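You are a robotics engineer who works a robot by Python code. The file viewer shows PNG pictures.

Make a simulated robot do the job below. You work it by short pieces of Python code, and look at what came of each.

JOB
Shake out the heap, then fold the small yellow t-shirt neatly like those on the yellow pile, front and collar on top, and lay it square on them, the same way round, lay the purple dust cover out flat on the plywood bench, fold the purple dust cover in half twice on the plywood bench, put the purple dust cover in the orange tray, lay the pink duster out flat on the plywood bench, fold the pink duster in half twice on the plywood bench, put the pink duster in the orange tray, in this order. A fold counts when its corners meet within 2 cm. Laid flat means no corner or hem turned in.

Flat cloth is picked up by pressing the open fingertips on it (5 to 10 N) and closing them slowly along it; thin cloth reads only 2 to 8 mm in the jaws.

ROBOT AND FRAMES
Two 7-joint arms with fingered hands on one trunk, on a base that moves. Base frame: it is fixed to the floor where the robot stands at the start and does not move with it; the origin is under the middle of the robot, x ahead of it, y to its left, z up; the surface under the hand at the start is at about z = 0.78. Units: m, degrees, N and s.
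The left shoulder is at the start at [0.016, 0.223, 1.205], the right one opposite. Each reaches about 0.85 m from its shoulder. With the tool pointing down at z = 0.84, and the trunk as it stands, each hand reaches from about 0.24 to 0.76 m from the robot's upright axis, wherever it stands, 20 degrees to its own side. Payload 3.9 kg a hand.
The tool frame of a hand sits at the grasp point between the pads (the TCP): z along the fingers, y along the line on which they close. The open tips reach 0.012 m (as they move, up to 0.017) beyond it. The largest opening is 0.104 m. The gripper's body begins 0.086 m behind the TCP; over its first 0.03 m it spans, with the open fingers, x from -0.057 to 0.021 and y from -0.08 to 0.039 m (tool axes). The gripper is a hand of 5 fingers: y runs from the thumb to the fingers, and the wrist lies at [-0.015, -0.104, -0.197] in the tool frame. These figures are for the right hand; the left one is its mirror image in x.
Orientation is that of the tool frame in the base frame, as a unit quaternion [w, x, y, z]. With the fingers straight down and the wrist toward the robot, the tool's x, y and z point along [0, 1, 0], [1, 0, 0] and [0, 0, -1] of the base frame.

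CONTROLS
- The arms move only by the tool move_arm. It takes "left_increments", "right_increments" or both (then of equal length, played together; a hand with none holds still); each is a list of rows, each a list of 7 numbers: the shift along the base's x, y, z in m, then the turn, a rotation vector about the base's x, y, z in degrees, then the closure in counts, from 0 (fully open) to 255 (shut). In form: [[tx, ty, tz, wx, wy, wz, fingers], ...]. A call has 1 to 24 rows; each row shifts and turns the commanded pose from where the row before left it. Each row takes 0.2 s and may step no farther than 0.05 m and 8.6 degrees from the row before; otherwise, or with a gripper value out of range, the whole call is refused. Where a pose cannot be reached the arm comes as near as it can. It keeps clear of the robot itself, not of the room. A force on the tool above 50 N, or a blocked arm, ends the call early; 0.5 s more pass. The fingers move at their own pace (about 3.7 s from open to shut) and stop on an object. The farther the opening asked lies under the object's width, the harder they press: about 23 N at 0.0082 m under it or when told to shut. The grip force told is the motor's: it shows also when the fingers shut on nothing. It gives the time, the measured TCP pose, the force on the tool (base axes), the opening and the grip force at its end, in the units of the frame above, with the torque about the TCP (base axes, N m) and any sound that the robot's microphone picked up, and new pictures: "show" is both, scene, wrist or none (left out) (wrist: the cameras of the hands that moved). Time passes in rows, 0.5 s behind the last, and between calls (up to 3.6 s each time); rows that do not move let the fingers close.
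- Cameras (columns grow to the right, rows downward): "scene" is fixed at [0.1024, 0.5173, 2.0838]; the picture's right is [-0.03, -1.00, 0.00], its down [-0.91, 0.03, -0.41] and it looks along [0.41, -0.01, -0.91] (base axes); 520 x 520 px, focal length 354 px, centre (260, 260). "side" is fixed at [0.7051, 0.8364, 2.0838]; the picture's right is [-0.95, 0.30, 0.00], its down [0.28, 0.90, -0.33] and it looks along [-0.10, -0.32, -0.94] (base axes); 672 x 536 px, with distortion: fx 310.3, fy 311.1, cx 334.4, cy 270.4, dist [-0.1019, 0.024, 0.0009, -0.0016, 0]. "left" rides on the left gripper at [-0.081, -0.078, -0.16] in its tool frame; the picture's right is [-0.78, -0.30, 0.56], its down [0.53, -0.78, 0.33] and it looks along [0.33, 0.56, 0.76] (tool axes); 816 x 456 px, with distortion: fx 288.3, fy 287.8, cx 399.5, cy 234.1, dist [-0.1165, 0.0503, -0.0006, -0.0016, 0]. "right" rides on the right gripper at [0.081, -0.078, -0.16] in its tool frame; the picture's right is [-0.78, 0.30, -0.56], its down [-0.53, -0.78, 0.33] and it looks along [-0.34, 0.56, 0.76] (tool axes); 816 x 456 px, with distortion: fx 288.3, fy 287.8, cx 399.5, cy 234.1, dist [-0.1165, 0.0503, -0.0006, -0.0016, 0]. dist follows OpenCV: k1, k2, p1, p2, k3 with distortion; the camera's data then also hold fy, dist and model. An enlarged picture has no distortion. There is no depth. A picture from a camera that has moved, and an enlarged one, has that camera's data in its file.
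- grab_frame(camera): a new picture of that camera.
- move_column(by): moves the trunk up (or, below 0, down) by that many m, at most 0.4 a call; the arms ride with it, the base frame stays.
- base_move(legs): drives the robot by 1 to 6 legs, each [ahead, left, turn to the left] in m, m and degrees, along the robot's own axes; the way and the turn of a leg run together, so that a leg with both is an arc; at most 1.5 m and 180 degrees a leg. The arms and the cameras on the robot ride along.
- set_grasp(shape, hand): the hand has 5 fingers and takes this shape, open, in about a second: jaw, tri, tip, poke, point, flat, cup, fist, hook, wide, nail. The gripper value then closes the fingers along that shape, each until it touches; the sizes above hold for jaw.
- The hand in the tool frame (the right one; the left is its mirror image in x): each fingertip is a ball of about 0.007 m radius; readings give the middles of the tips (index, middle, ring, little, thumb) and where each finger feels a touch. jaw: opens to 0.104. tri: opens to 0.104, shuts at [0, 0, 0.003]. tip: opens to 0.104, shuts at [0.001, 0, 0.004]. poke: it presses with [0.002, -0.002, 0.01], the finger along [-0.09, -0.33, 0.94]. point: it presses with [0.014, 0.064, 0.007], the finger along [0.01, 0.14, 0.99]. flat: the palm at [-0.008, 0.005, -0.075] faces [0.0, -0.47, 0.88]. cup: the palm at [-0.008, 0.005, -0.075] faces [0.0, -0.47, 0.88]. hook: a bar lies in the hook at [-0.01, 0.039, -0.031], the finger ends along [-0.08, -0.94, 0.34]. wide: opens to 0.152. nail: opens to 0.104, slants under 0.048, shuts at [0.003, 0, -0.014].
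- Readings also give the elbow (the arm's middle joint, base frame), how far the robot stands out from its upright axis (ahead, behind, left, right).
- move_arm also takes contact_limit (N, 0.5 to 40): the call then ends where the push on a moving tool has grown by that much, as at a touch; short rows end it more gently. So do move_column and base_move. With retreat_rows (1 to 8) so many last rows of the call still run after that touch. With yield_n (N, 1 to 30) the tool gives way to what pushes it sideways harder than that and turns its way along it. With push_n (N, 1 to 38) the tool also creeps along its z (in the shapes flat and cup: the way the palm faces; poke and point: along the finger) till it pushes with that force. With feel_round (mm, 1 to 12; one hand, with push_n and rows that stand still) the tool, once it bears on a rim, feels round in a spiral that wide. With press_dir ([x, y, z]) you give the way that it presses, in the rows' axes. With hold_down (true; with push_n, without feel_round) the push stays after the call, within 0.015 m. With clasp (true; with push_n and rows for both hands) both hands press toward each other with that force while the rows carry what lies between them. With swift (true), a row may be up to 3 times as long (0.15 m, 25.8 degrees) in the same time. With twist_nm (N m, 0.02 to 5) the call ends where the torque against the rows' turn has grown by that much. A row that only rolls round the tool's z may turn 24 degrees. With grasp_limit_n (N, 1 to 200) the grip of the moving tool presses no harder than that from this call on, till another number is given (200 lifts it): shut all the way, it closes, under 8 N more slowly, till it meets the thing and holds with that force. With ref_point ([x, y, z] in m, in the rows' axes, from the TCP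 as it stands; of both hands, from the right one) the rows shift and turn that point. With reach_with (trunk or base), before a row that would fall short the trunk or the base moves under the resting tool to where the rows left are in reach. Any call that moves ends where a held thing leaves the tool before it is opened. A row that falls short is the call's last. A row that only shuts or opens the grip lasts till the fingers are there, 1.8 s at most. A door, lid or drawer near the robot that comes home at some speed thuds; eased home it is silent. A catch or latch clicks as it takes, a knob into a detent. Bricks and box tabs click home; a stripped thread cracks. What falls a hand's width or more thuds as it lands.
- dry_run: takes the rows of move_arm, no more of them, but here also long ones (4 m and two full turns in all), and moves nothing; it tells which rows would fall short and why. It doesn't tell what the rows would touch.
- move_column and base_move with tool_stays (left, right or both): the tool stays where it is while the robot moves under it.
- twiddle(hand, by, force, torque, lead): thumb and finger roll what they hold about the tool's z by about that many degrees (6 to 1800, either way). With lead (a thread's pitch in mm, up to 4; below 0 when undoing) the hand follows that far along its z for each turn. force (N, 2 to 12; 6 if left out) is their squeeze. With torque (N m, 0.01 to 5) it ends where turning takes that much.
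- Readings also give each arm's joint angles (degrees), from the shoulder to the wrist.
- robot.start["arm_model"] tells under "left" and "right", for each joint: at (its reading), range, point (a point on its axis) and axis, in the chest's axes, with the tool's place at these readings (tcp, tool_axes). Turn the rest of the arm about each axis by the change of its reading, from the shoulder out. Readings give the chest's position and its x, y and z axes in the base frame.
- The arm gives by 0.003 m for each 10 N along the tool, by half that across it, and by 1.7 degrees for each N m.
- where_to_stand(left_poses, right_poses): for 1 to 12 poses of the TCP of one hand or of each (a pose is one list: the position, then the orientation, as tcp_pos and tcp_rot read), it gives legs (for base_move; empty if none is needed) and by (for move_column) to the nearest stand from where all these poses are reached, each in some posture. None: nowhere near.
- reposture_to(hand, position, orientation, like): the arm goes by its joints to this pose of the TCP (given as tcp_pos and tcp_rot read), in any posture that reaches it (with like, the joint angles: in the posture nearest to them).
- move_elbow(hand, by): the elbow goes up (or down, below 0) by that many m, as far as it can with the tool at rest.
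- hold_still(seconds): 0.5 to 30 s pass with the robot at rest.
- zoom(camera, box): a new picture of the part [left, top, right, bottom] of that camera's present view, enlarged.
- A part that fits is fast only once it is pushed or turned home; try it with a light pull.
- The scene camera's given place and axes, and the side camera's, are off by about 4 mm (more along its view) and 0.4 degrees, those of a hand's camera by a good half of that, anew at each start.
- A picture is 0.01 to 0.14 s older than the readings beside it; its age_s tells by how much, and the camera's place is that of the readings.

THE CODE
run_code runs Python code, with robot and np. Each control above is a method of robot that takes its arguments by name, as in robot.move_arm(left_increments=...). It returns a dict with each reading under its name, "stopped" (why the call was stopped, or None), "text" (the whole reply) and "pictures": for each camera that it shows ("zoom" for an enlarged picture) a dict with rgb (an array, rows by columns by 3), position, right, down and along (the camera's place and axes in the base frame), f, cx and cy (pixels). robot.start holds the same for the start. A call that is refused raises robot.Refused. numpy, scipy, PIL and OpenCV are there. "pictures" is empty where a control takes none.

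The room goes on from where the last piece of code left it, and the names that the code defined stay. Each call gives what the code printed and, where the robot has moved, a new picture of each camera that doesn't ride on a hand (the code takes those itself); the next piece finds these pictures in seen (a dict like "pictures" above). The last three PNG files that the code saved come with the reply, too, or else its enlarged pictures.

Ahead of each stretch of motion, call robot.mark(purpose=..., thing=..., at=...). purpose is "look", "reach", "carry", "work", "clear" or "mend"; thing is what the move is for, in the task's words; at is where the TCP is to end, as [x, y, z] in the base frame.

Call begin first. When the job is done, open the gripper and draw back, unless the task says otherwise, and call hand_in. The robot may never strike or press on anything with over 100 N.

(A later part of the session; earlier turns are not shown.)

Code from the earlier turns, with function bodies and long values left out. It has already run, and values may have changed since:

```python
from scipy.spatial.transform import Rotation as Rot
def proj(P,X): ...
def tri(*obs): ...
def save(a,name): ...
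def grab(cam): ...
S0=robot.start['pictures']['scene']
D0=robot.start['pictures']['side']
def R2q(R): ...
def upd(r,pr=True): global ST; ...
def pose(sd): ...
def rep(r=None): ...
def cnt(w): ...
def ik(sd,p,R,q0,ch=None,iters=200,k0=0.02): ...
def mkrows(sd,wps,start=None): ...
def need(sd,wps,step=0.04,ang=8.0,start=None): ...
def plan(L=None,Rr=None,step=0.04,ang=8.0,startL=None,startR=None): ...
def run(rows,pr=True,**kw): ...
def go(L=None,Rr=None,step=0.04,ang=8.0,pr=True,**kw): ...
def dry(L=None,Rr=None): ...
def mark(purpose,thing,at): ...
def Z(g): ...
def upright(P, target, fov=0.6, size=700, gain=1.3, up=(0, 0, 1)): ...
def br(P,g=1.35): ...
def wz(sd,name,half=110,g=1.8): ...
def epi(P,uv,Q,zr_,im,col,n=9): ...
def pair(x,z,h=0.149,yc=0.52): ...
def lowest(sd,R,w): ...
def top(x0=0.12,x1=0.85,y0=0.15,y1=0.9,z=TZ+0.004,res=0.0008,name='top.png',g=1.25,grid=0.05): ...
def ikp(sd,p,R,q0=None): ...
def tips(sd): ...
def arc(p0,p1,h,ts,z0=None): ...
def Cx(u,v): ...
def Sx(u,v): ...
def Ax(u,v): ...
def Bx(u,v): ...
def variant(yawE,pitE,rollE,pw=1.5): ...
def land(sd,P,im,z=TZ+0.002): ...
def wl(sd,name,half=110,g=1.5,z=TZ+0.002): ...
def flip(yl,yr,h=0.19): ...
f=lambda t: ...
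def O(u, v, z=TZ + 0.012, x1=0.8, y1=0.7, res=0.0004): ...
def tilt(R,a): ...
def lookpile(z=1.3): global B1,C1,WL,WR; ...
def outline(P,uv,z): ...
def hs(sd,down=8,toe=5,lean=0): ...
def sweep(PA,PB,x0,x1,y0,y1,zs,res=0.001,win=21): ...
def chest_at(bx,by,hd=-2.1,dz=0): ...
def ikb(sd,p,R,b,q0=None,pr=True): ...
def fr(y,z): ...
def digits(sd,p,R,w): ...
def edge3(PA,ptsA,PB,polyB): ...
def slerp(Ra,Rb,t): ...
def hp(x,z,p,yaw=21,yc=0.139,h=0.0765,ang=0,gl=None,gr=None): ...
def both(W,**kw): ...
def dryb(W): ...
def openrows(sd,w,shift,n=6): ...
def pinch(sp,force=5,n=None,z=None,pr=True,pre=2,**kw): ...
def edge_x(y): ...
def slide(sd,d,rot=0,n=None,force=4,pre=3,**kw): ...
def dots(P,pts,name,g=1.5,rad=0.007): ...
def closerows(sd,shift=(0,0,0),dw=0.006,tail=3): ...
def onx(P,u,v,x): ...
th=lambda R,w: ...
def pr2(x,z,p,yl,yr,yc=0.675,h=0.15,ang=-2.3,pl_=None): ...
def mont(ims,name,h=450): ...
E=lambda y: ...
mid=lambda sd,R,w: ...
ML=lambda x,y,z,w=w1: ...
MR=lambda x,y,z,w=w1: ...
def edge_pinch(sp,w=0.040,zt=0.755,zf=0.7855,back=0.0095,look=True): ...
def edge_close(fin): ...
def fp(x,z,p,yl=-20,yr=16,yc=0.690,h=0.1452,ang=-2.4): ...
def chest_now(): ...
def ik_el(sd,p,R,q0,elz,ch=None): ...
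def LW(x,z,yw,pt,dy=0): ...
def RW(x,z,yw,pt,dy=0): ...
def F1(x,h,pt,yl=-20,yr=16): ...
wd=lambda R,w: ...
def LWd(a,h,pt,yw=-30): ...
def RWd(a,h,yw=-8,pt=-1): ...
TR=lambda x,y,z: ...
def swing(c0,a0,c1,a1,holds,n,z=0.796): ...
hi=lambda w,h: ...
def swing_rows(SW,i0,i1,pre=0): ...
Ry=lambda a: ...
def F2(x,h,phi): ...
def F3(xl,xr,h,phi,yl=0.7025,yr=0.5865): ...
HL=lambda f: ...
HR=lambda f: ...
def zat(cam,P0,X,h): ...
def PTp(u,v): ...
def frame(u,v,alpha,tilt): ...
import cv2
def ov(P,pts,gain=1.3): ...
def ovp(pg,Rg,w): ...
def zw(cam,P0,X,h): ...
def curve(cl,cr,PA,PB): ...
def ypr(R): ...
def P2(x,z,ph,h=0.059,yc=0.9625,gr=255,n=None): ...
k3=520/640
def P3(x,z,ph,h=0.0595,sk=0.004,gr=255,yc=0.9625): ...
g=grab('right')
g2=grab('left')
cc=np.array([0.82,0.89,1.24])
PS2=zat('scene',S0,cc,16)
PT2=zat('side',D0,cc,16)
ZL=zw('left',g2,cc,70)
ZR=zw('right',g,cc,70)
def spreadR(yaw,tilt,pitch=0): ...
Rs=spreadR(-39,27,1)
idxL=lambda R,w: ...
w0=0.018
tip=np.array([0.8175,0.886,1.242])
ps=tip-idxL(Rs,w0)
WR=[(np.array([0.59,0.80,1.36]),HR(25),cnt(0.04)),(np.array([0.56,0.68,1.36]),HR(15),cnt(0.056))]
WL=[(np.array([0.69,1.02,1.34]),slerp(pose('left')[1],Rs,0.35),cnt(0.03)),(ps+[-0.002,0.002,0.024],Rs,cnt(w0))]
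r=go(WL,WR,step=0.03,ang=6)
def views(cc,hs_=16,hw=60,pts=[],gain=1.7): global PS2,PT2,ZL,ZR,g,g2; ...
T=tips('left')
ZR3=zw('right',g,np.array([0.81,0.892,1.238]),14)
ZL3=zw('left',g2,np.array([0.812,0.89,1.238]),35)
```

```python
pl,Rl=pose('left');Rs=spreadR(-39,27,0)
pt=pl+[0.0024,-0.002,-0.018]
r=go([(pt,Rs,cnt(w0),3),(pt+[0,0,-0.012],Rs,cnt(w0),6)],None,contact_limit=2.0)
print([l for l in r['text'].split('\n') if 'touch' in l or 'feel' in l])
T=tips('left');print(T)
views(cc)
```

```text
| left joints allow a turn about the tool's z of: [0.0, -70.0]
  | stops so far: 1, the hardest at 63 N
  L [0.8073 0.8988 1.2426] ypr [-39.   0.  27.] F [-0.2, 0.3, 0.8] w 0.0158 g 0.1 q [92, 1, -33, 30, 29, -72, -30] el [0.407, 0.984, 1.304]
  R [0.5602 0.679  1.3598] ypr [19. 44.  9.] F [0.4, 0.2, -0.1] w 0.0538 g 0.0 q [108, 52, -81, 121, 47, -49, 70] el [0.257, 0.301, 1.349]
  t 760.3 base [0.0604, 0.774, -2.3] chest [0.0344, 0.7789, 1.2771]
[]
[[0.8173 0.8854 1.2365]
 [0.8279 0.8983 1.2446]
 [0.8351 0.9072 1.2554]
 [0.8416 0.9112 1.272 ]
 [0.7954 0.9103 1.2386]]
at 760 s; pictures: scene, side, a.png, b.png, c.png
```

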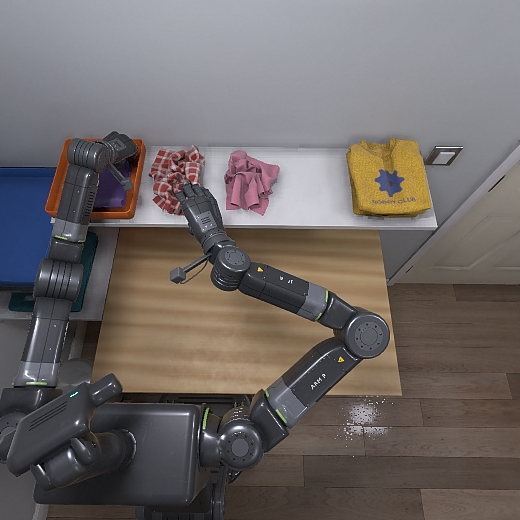

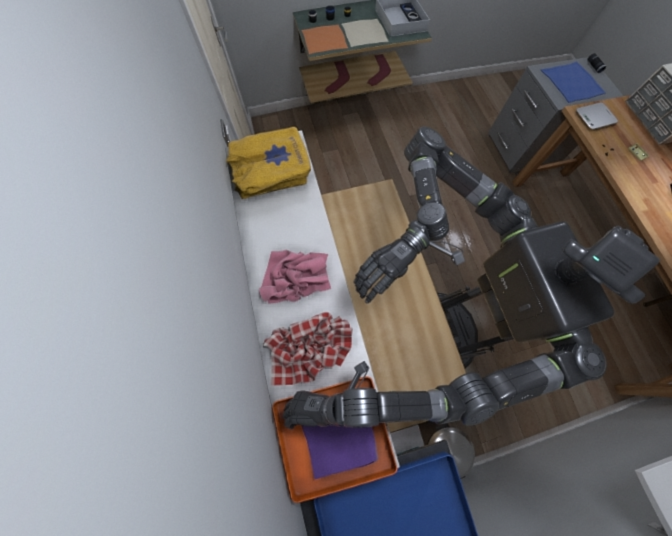

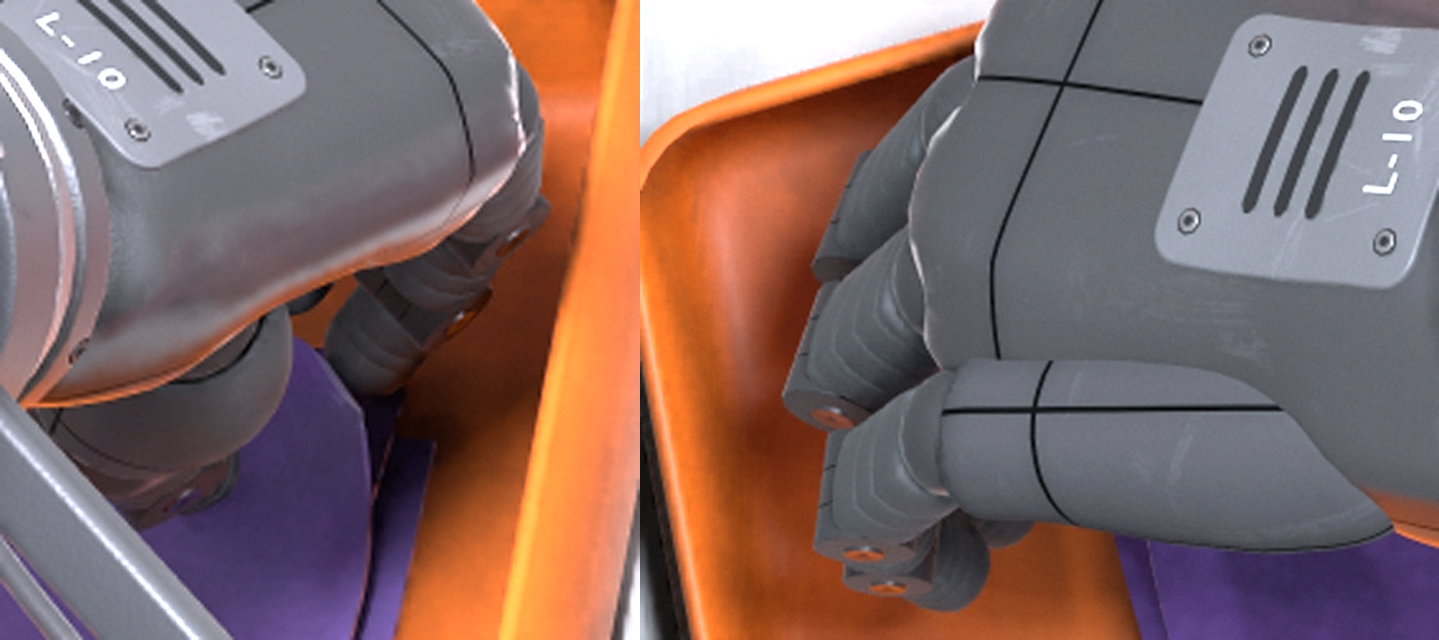

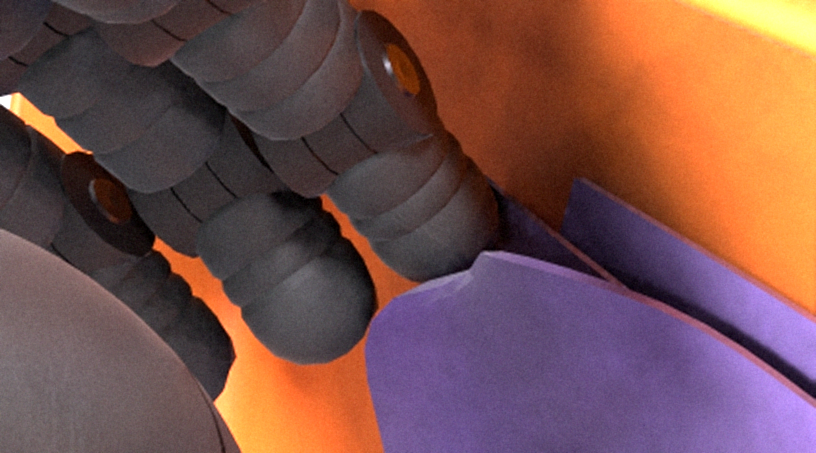

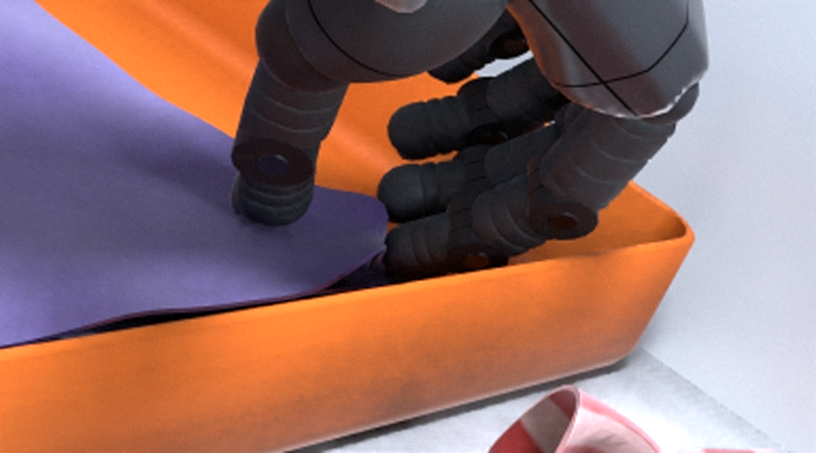

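```python
r=run({'left_increments':[[0,0,0,0,0,0,cnt(w0)]]*4},push_n=3,press_dir=[0,0,-1],hold_down=True)
print([l for l in r['text'].split('\n') if 'touch' in l or 'feel' in l or 'push' in l])
T=tips('left');print(T)
views(cc)
```

```text
| left joints allow a turn about the tool's z of: [0.0, -70.0]
  | stops so far: 1, the hardest at 63 N
  L [0.8072 0.8983 1.2405] ypr [-39.   0.  27.] F [0.0, 0.1, 2.4] w 0.0178 g 0.1 q [91, 1, -33, 31, 28, -72, -30] el [0.407, 0.984, 1.302]
  R [0.56   0.679  1.3599] ypr [19. 44.  9.] F [0.4, 0.2, -0.4] w 0.0538 g 0.2 q [108, 52, -81, 121, 47, -49, 70] el [0.257, 0.301, 1.349]
  t 761.7 base [0.0604, 0.774, -2.3] chest [0.0342, 0.7789, 1.2771]
[]
[[0.8172 0.8849 1.2344]
 [0.8278 0.8978 1.2425]
 [0.835  0.9067 1.2533]
 [0.8415 0.9107 1.2699]
 [0.7953 0.9098 1.2365]]
at 762 s; pictures: scene, side, a.png, b.png, c.png
```

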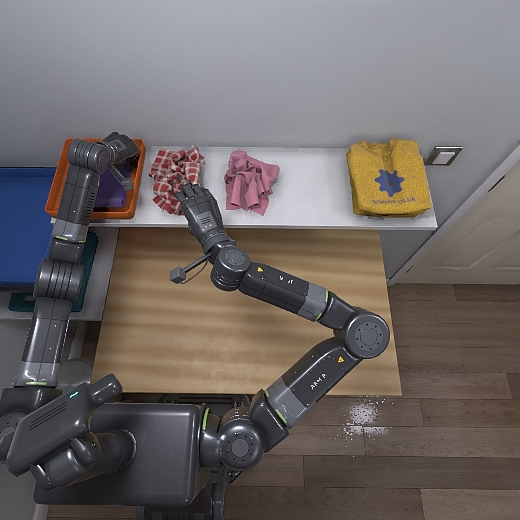

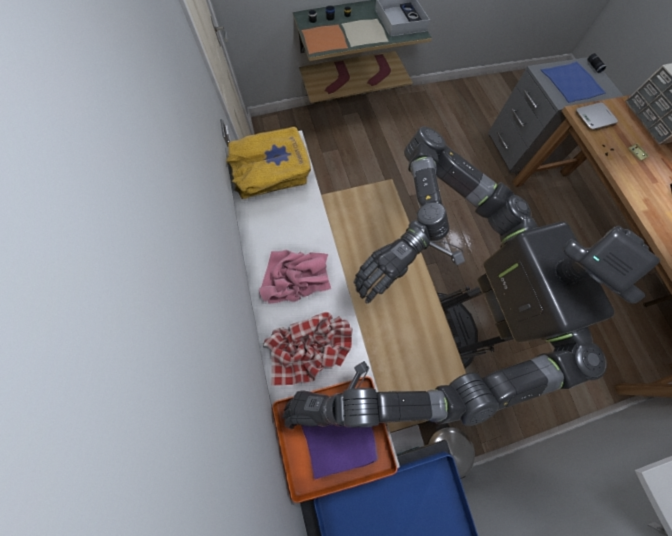

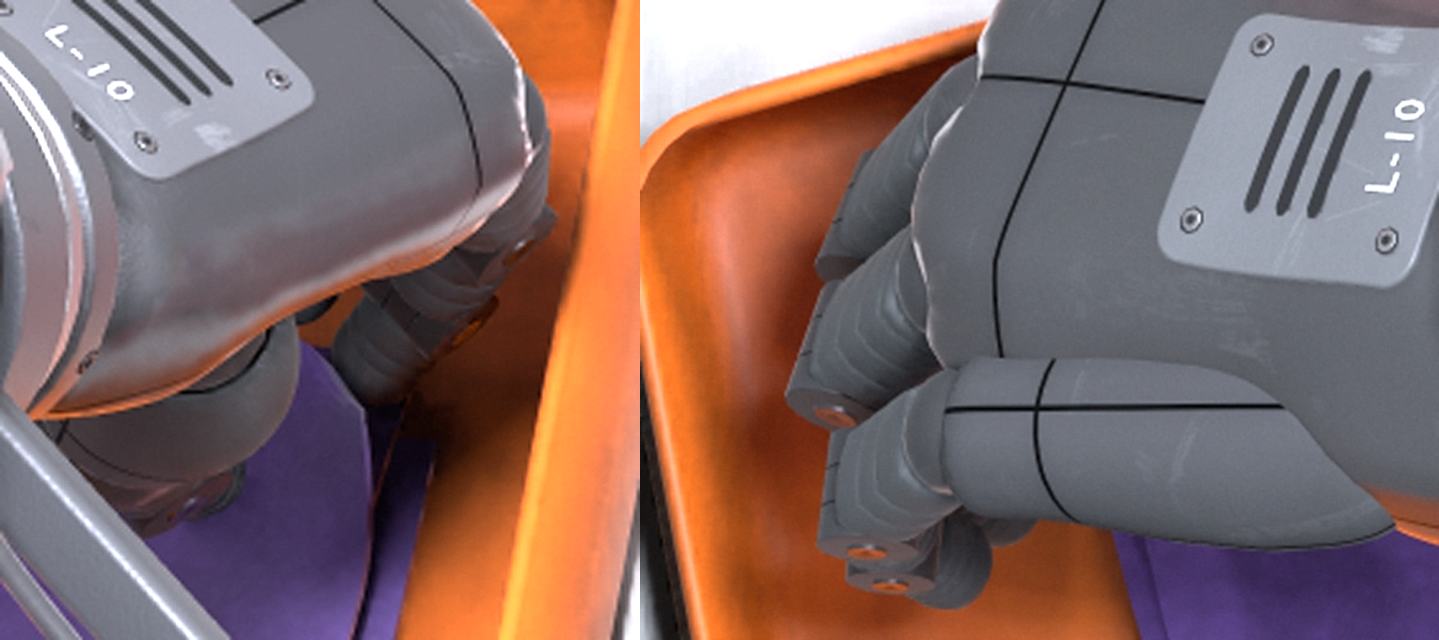

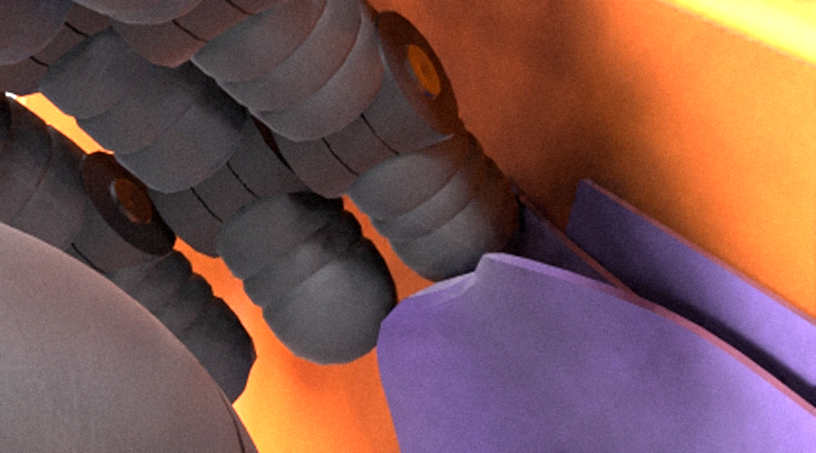

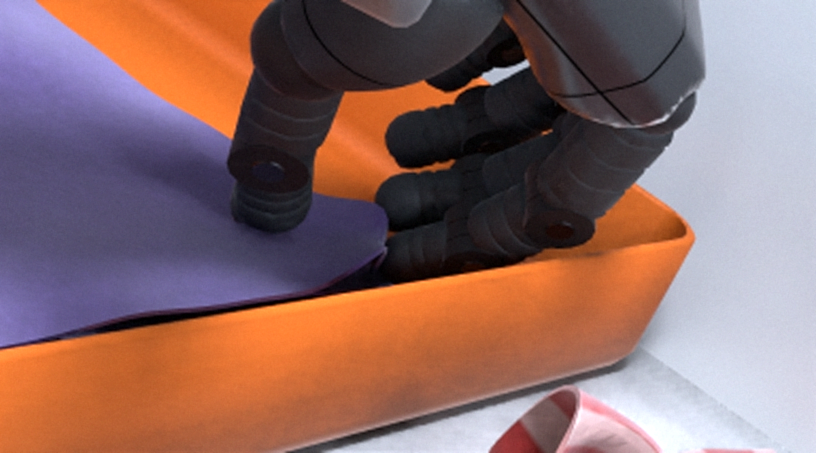

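```python
print('\n'.join(l for l in r['text'].split('\n') if l.startswith('left')))
yv=Rs[:,1]
def spread(wa,wb,n,force,keep='idx',R=None,pre=1):
    yv=(Rs if R is None else R)[:,1];sg=-1 if keep=='idx' else 1
    rows=[[0,0,0,0,0,0,cnt(wa)]]*pre
    for i in range(n):
        d=sg*yv*(wb-wa)/n/2;rows.append([d[0],d[1],0,0,0,0,cnt(wa+(wb-wa)*(i+1)/n)])
    return run({'left_increments':rows},push_n=force,press_dir=[0,0,-1])
r=spread(0.018,0.031,3,3.5)
print('\n'.join(l for l in r['text'].split('\n') if l.startswith('left')))
T=tips('left');print(T)
views(cc)
```

```text
left_tcp_pos: [0.8072, 0.8983, 1.2405]
left_tcp_rot: [-0.099, 0.875, 0.421, 0.215]
left_wrist_force: [0.0, 0.1, 2.4]
left_mean force: [-0.15, 0.22, 1.55]
left_still pressing with: 3
left_ft_torque: [0.01, 0.06, 0.0]
left_width: 0.0178
left_gripper_force: 0.1
left_shape: jaw
left_fingertips: [[-0.0066, 0.0161, 0.0036], [0.0119, 0.0164, 0.0041], [0.0271, 0.0165, -0.0002], [0.0411, 0.0192, -0.0116], [-0.0004, -0.0165, 0.0041]]
left_joint angles: [91.3, 1.2, -32.6, 30.7, 28.5, -72.2, -29.6]
left_elbow: [0.407, 0.984, 1.302]
left joints allow a turn about the tool's z of: [0.0, -70.0]
  | left joints allow a turn about the tool's z of: [10.0, -80.0]
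  | stops so far: 1, the hardest at 63 N
  L [0.8018 0.9025 1.2398] ypr [-39.  -0.  27.] F [-0.3, 0.0, 3.1] w 0.035 g 5.4 q [90, 2, -32, 34, 29, -74, -29] el [0.408, 0.991, 1.294]
  R [0.5598 0.679  1.36  ] ypr [19. 44.  9.] F [0.4, 0.1, 0.0] w 0.0538 g 0.1 q [108, 52, -81, 121, 47, -49, 70] el [0.257, 0.301, 1.348]
  t 763.0 base [0.0604, 0.774, -2.3] chest [0.0338, 0.7788, 1.2771]
left_tcp_pos: [0.8018, 0.9025, 1.2398]
left_tcp_rot: [-0.102, 0.876, 0.421, 0.212]
left_wrist_force: [-0.3, 0.0, 3.1]
left_ft_torque: [0.0, 0.04, -0.01]
left_width: 0.035
left_gripper_force: 5.4
left_shape: jaw
left_fingertips: [[-0.0056, 0.0254, 0.0038], [0.0103, 0.0224, 0.004], [0.0288, 0.0227, -0.0007], [0.0417, 0.0254, -0.012], [0.0004, -0.0264, 0.0027]]
left_joint angles: [90.0, 2.4, -32.5, 34.2, 28.6, -74.3, -29.1]
left_elbow: [0.408, 0.991, 1.294]
left joints allow a turn about the tool's z of: [10.0, -80.0]
[[0.8196 0.8841 1.2339]
 [0.8262 0.8971 1.2409]
 [0.8353 0.9081 1.2536]
 [0.8414 0.9113 1.2695]
 [0.7822 0.9202 1.2376]]
at 763 s; pictures: scene, side, a.png, b.png, c.png
```

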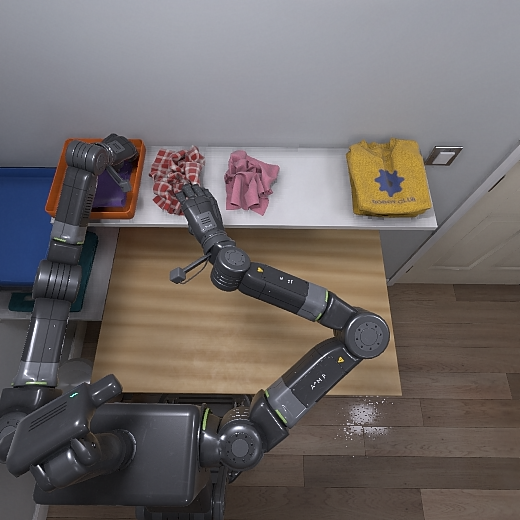

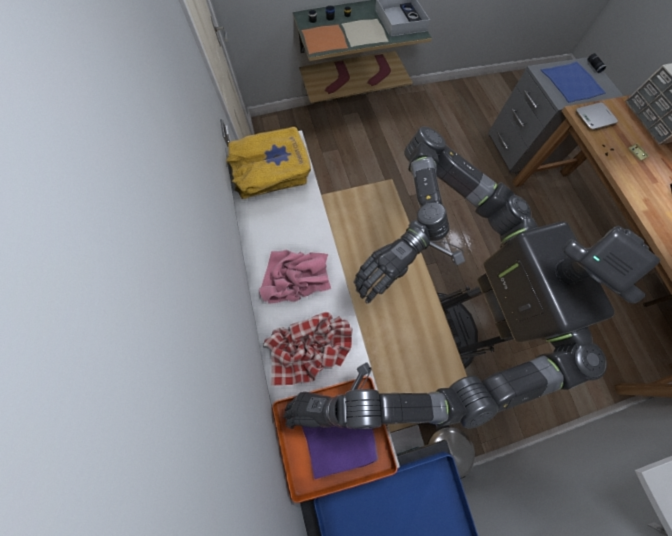

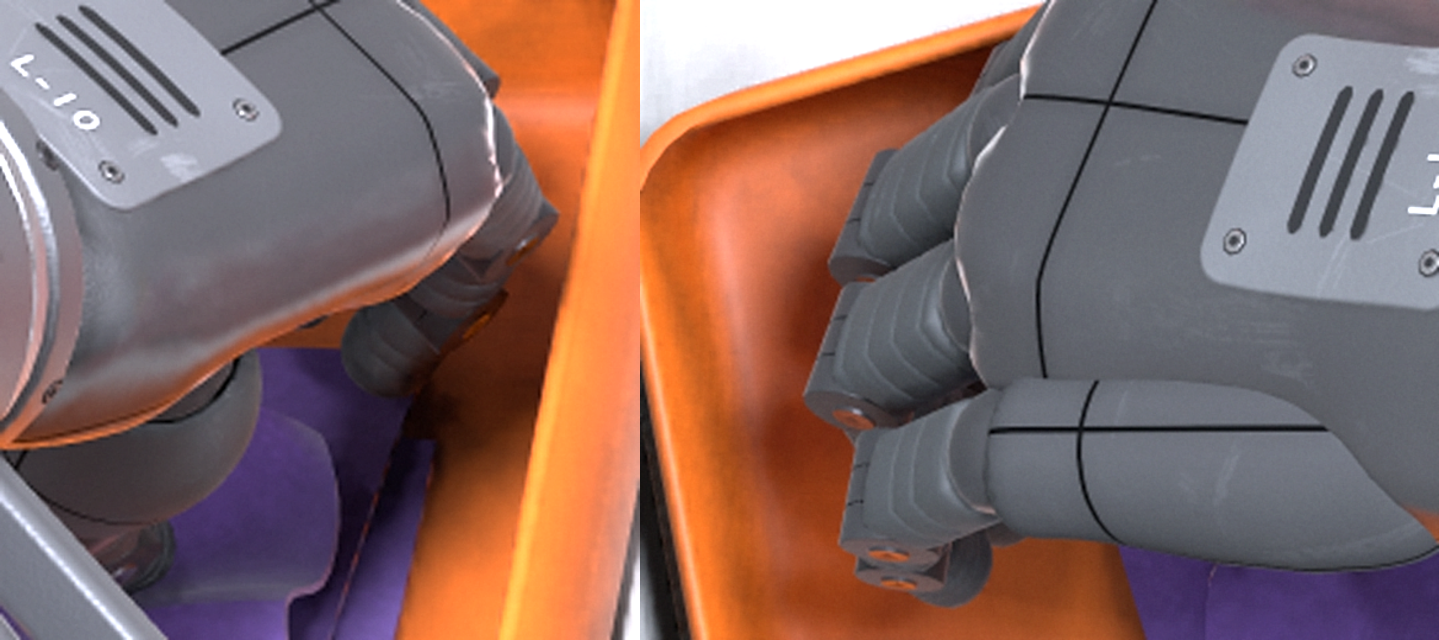

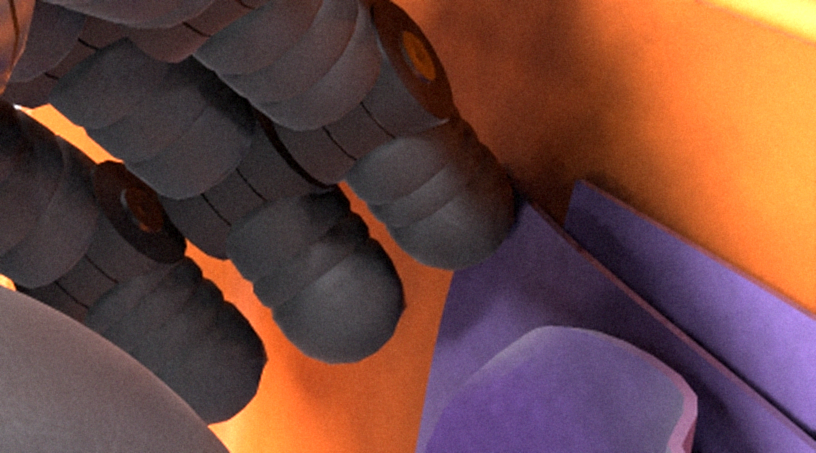

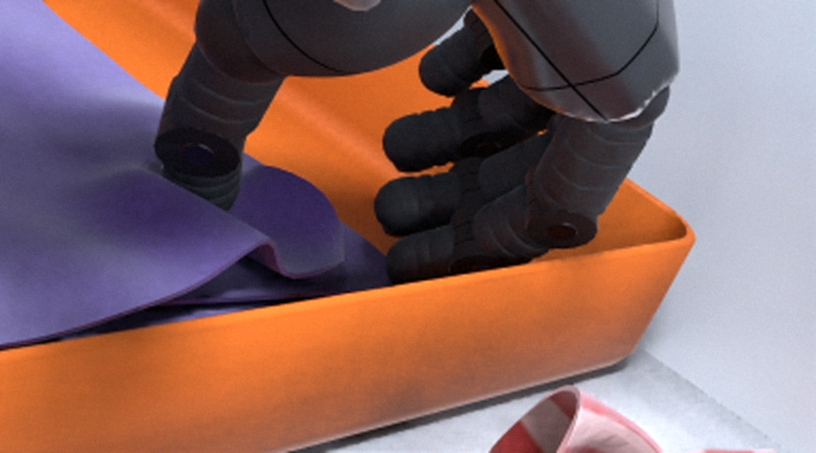

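```python
c2=np.array([0.798,0.90,1.238])
ZR3=zw('right',g,c2,14);ZL3=zw('left',g2,c2,45);PS3=zat('scene',S0,c2,10)
im=ov(ZR3,[],2.6);save(cv2.resize(im[100:380,150:650],None,fx=2.4,fy=2.4,interpolation=cv2.INTER_CUBIC),'c.png');save(ov(ZL3,[],2.3),'b.png');mont([ov(PS3,[],2.4)],'a.png',h=800)
print(proj(ZR3,c2),proj(ZL3,c2),proj(PS3,c2)*800/520)
```

```text
[414.1036 230.1708] [408.0631 229.5804] [410.0797 412.0001]
at 763 s; pictures: c.png, b.png, a.png
```

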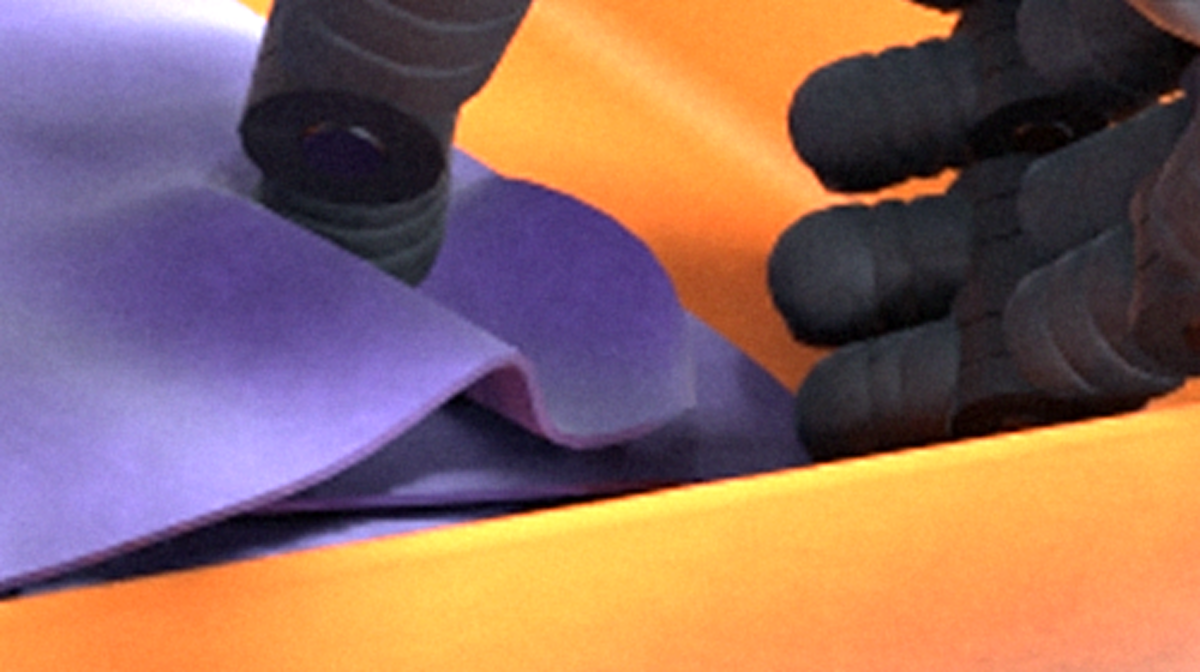

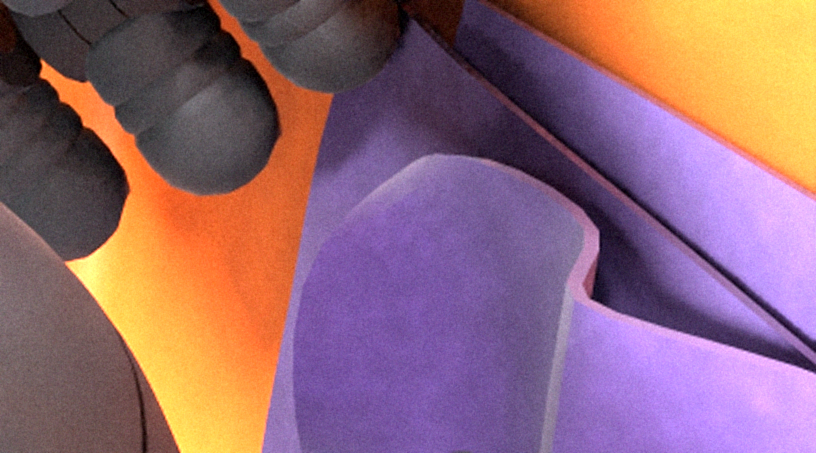

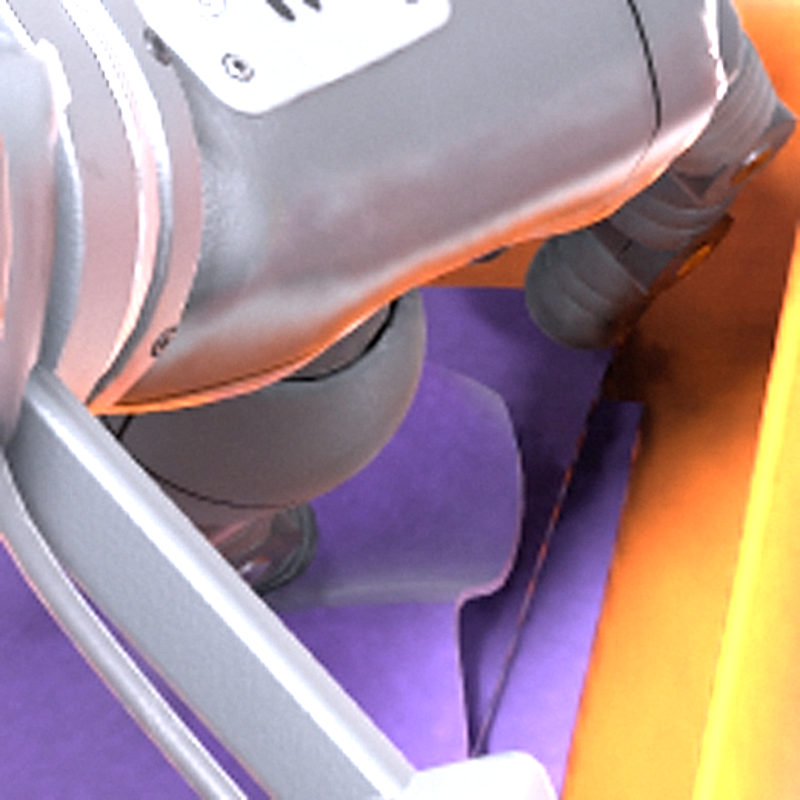

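```python
rc=lambda u,v:(150+u/2.4,100+v/2.4);k4=520/800
for nm,a,b,c_ in (('blunt',(435,155),rc(695,405),(500*k4,395*k4)),('valley',(598,240),rc(575,447),(505*k4,585*k4)),('ridge',(578,292),rc(515,355),(460*k4,602*k4))):
    X,e=tri((ZL3,*a),(ZR3,*b),(PS3,*c_));print(nm,X.round(4),e,tri((ZL3,*a),(ZR3,*b)),np.linalg.norm((X-T[4])[:2]))
for b in (rc(690,320),rc(660,260),rc(600,210),rc(520,180)):
    cd=[(435,155),(410,165),(380,185),(350,210),(325,240),(305,280),(296,330),(295,380),(300,440)]
    cd=np.array(cd,float);tt=np.linspace(0,len(cd)-1,100);cd=np.stack([np.interp(tt,range(len(cd)),cd[:,i]) for i in (0,1)],1)
    e,a=min((sum(tri((ZL3,*a),(ZR3,*b))[1]),tuple(a)) for a in cd);print(np.round(a),tri((ZL3,*a),(ZR3,*b)))
```

```text
blunt [0.8073 0.895  1.2294] [0.0014, 0.0002, 0.0016] (array([0.81  , 0.8971, 1.2279]), [0.0004, 0.0004]) 0.03560284556865338
valley [0.7764 0.8895 1.2338] [0.0033, 0.0016, 0.002] (array([0.7841, 0.8939, 1.2293]), [0.002, 0.002]) 0.031292354992741564
ridge [0.7657 0.8904 1.2437] [0.0022, 0.0005, 0.0021] (array([0.7718, 0.8945, 1.2401]), [0.0004, 0.0004]) 0.03412024717930371
[392. 177.] (array([0.7991, 0.8954, 1.24  ]), [0.0, 0.0])
[319. 251.] (array([0.8125, 0.9079, 1.2374]), [0.0, 0.0])
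[296. 329.] (array([0.8142, 0.9166, 1.2375]), [0.0, 0.0])
[298. 411.] (array([0.8157, 0.9262, 1.2347]), [0.0001, 0.0001])
at 763 s; pictures: none, as the robot has not moved
```

```python
pl,Rl=pose('left');w1=0.062
tip2=np.array([0.806,0.897,1.256]);p2=tip2-idxL(Rs,w1)
r=go([(pl+[0,0,0.004],Rs,cnt(0.031),3),(pl+[0,0,0.018],Rs,cnt(0.031),3),(p2,Rs,cnt(w1),6)],None)
T=tips('left');print(T)
views(c2,hs_=20,hw=80)
```

```text
STOPPED: stopped in row 4 (left hand): the held thing left the tool; the commanded pose is now the measured one
  | left joints allow a turn about the tool's z of: [10.0, -80.0]
  | stops so far: 1, the hardest at 63 N
  | stopped in row 4 (left hand): the held thing left the tool; the commanded pose is now the measured one
  L [0.8027 0.903  1.2451] ypr [-39.   0.  27.] F [-0.3, -0.2, 1.0] w 0.0295 g 0.0 q [91, 2, -32, 32, 29, -74, -30] el [0.408, 0.99, 1.301]
  R [0.5601 0.6791 1.3599] ypr [19. 44.  9.] F [0.4, 0.0, -0.3] w 0.0538 g 0.1 q [108, 52, -81, 121, 47, -49, 70] el [0.257, 0.301, 1.349]
  t 764.2 base [0.0604, 0.774, -2.3] chest [0.0343, 0.7789, 1.2771]
[[0.8174 0.8858 1.2385]
 [0.8273 0.8983 1.2464]
 [0.8363 0.9084 1.2587]
 [0.8425 0.9117 1.2746]
 [0.7861 0.9179 1.2425]]
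at 764 s; pictures: scene, side, a.png, b.png, c.png
```

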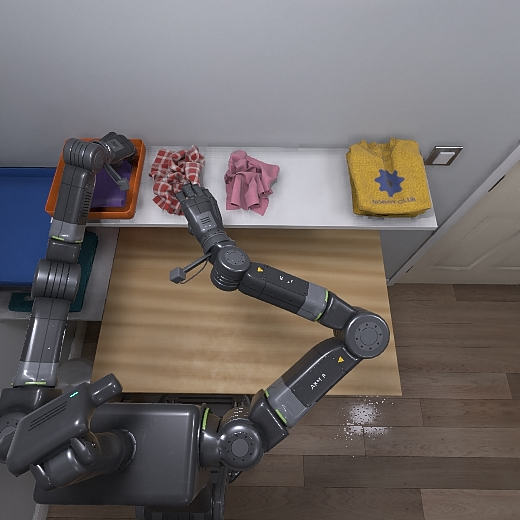

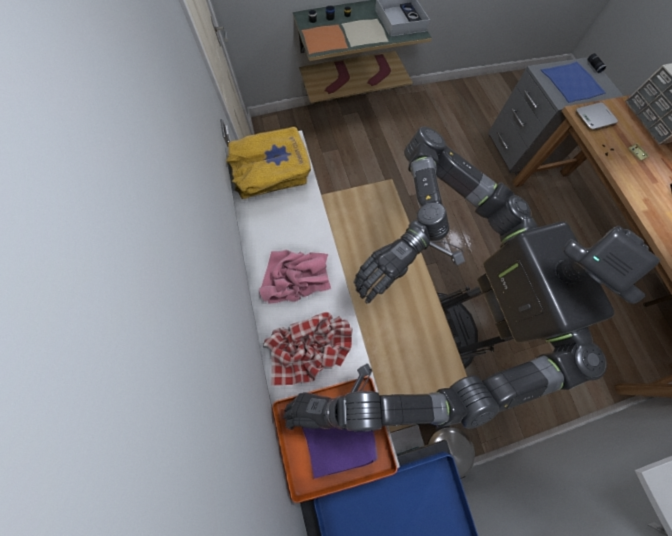

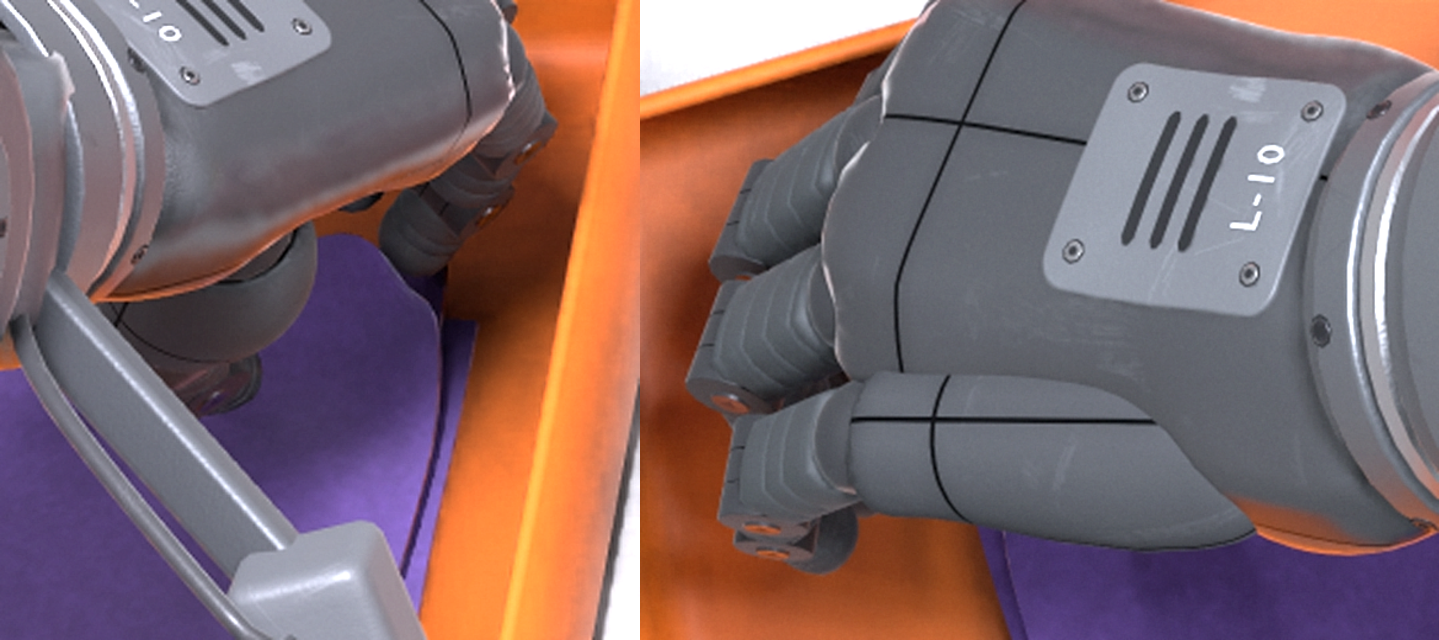

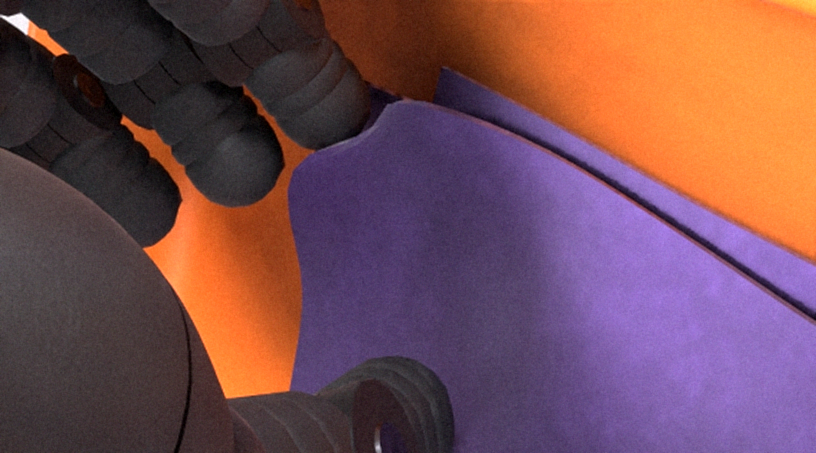

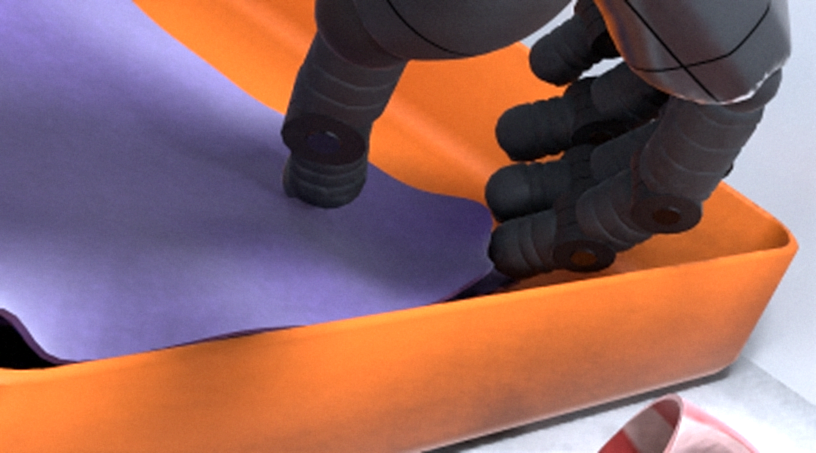

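```python
mark('mend','purple dust cover',[0.807,0.898,1.24])
pa=np.array([0.8073,0.8985,1.2405])
r=go([(pa+[0,0,0.0065],Rs,cnt(0.018),4),(pa+[0,0,0.0005],Rs,cnt(0.018),3)],None)
r=spread(0.018,0.033,3,3.5,pre=4)
T=tips('left');print(T)
views(c2,hs_=16,hw=60)
```

```text
| left joints allow a turn about the tool's z of: [0.0, -70.0]
  | stops so far: 1, the hardest at 63 N
  L [0.8077 0.8984 1.2419] ypr [-39.   0.  27.] F [-0.3, 0.2, 0.8] w 0.0192 g 0.1 q [92, 1, -32, 29, 29, -72, -31] el [0.407, 0.982, 1.307]
  R [0.5601 0.6791 1.3598] ypr [19. 44.  9.] F [0.3, 0.3, -0.2] w 0.0538 g 0.1 q [108, 52, -81, 121, 47, -49, 70] el [0.257, 0.301, 1.349]
  t 766.0 base [0.0604, 0.774, -2.3] chest [0.0344, 0.7789, 1.2771]
  | left joints allow a turn about the tool's z of: [10.0, -80.0]
  | stops so far: 1, the hardest at 63 N
  L [0.8015 0.9032 1.2399] ypr [-39.   0.  27.] F [-0.4, 0.1, 3.6] w 0.0362 g 3.6 q [90, 3, -32, 35, 29, -74, -30] el [0.408, 0.993, 1.293]
  R [0.5599 0.6789 1.3599] ypr [19. 44.  9.] F [0.4, 0.2, -0.1] w 0.0538 g 0.0 q [108, 52, -81, 121, 47, -49, 70] el [0.257, 0.301, 1.348]
  t 768.0 base [0.0604, 0.774, -2.3] chest [0.0337, 0.7789, 1.2771]
[[0.8198 0.8837 1.2332]
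 [0.8268 0.898  1.2415]
 [0.8363 0.9067 1.2528]
 [0.8417 0.9127 1.2702]
 [0.781  0.9217 1.2369]]
at 768 s; pictures: scene, side, a.png, b.png, c.png
```

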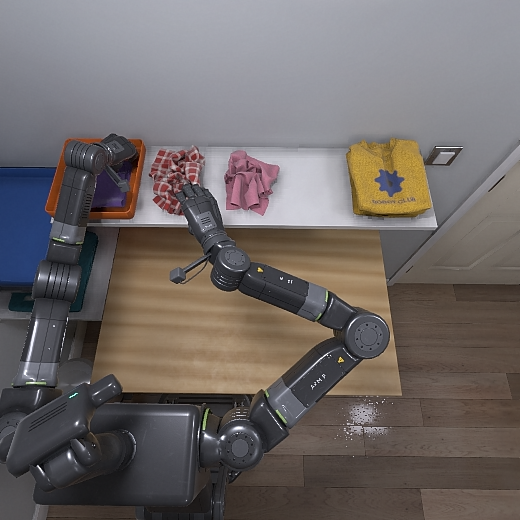

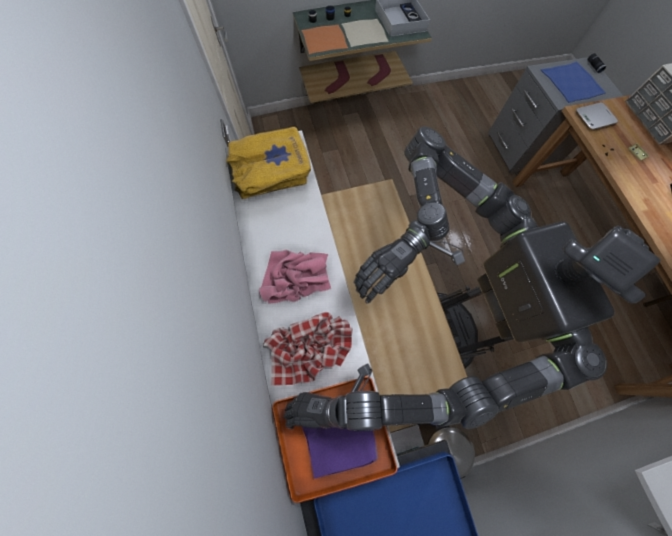

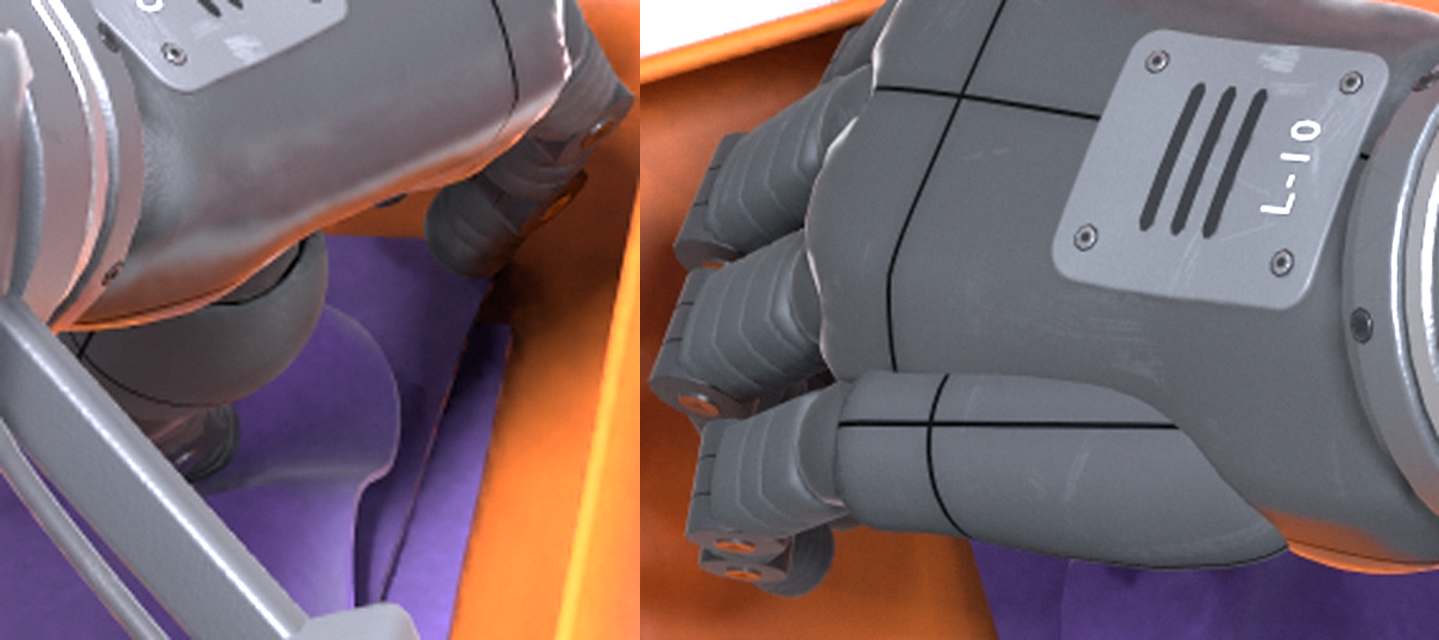

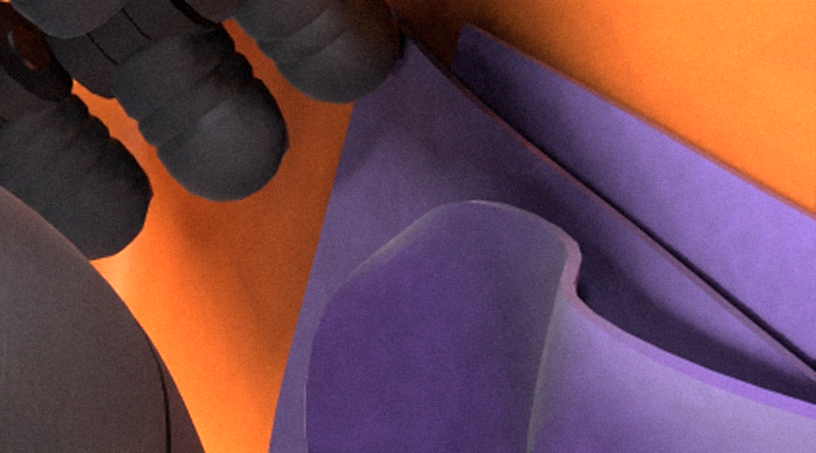

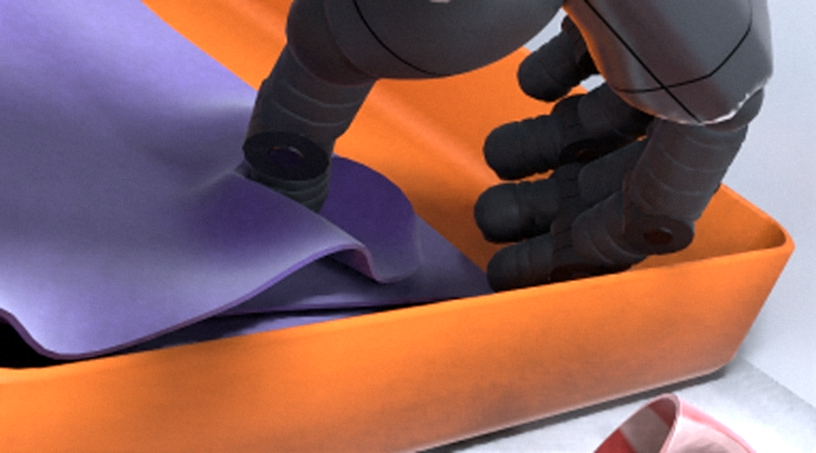

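```python
r=spread(0.036,0.043,2,3.5,pre=0)
T=tips('left');print(T)
views(c2,hs_=16,hw=60)
```

```text
| left joints allow a turn about the tool's z of: [10.0, -80.0]
  | stops so far: 1, the hardest at 63 N
  L [0.7987 0.9055 1.2395] ypr [-39.   0.  27.] F [-0.2, 0.5, 3.7] w 0.0439 g 0.1 q [89, 4, -32, 37, 29, -76, -29] el [0.408, 0.997, 1.288]
  R [0.5598 0.6792 1.36  ] ypr [19. 44.  9.] F [0.4, 0.2, -0.1] w 0.0538 g 0.1 q [108, 52, -81, 121, 47, -49, 70] el [0.257, 0.301, 1.349]
  t 768.9 base [0.0604, 0.774, -2.3] chest [0.0338, 0.7791, 1.2771]
[[0.8187 0.8858 1.2334]
 [0.8287 0.8965 1.241 ]
 [0.8371 0.9067 1.2519]
 [0.8434 0.9118 1.2688]
 [0.7757 0.9256 1.2362]]
at 769 s; pictures: scene, side, a.png, b.png, c.png
```

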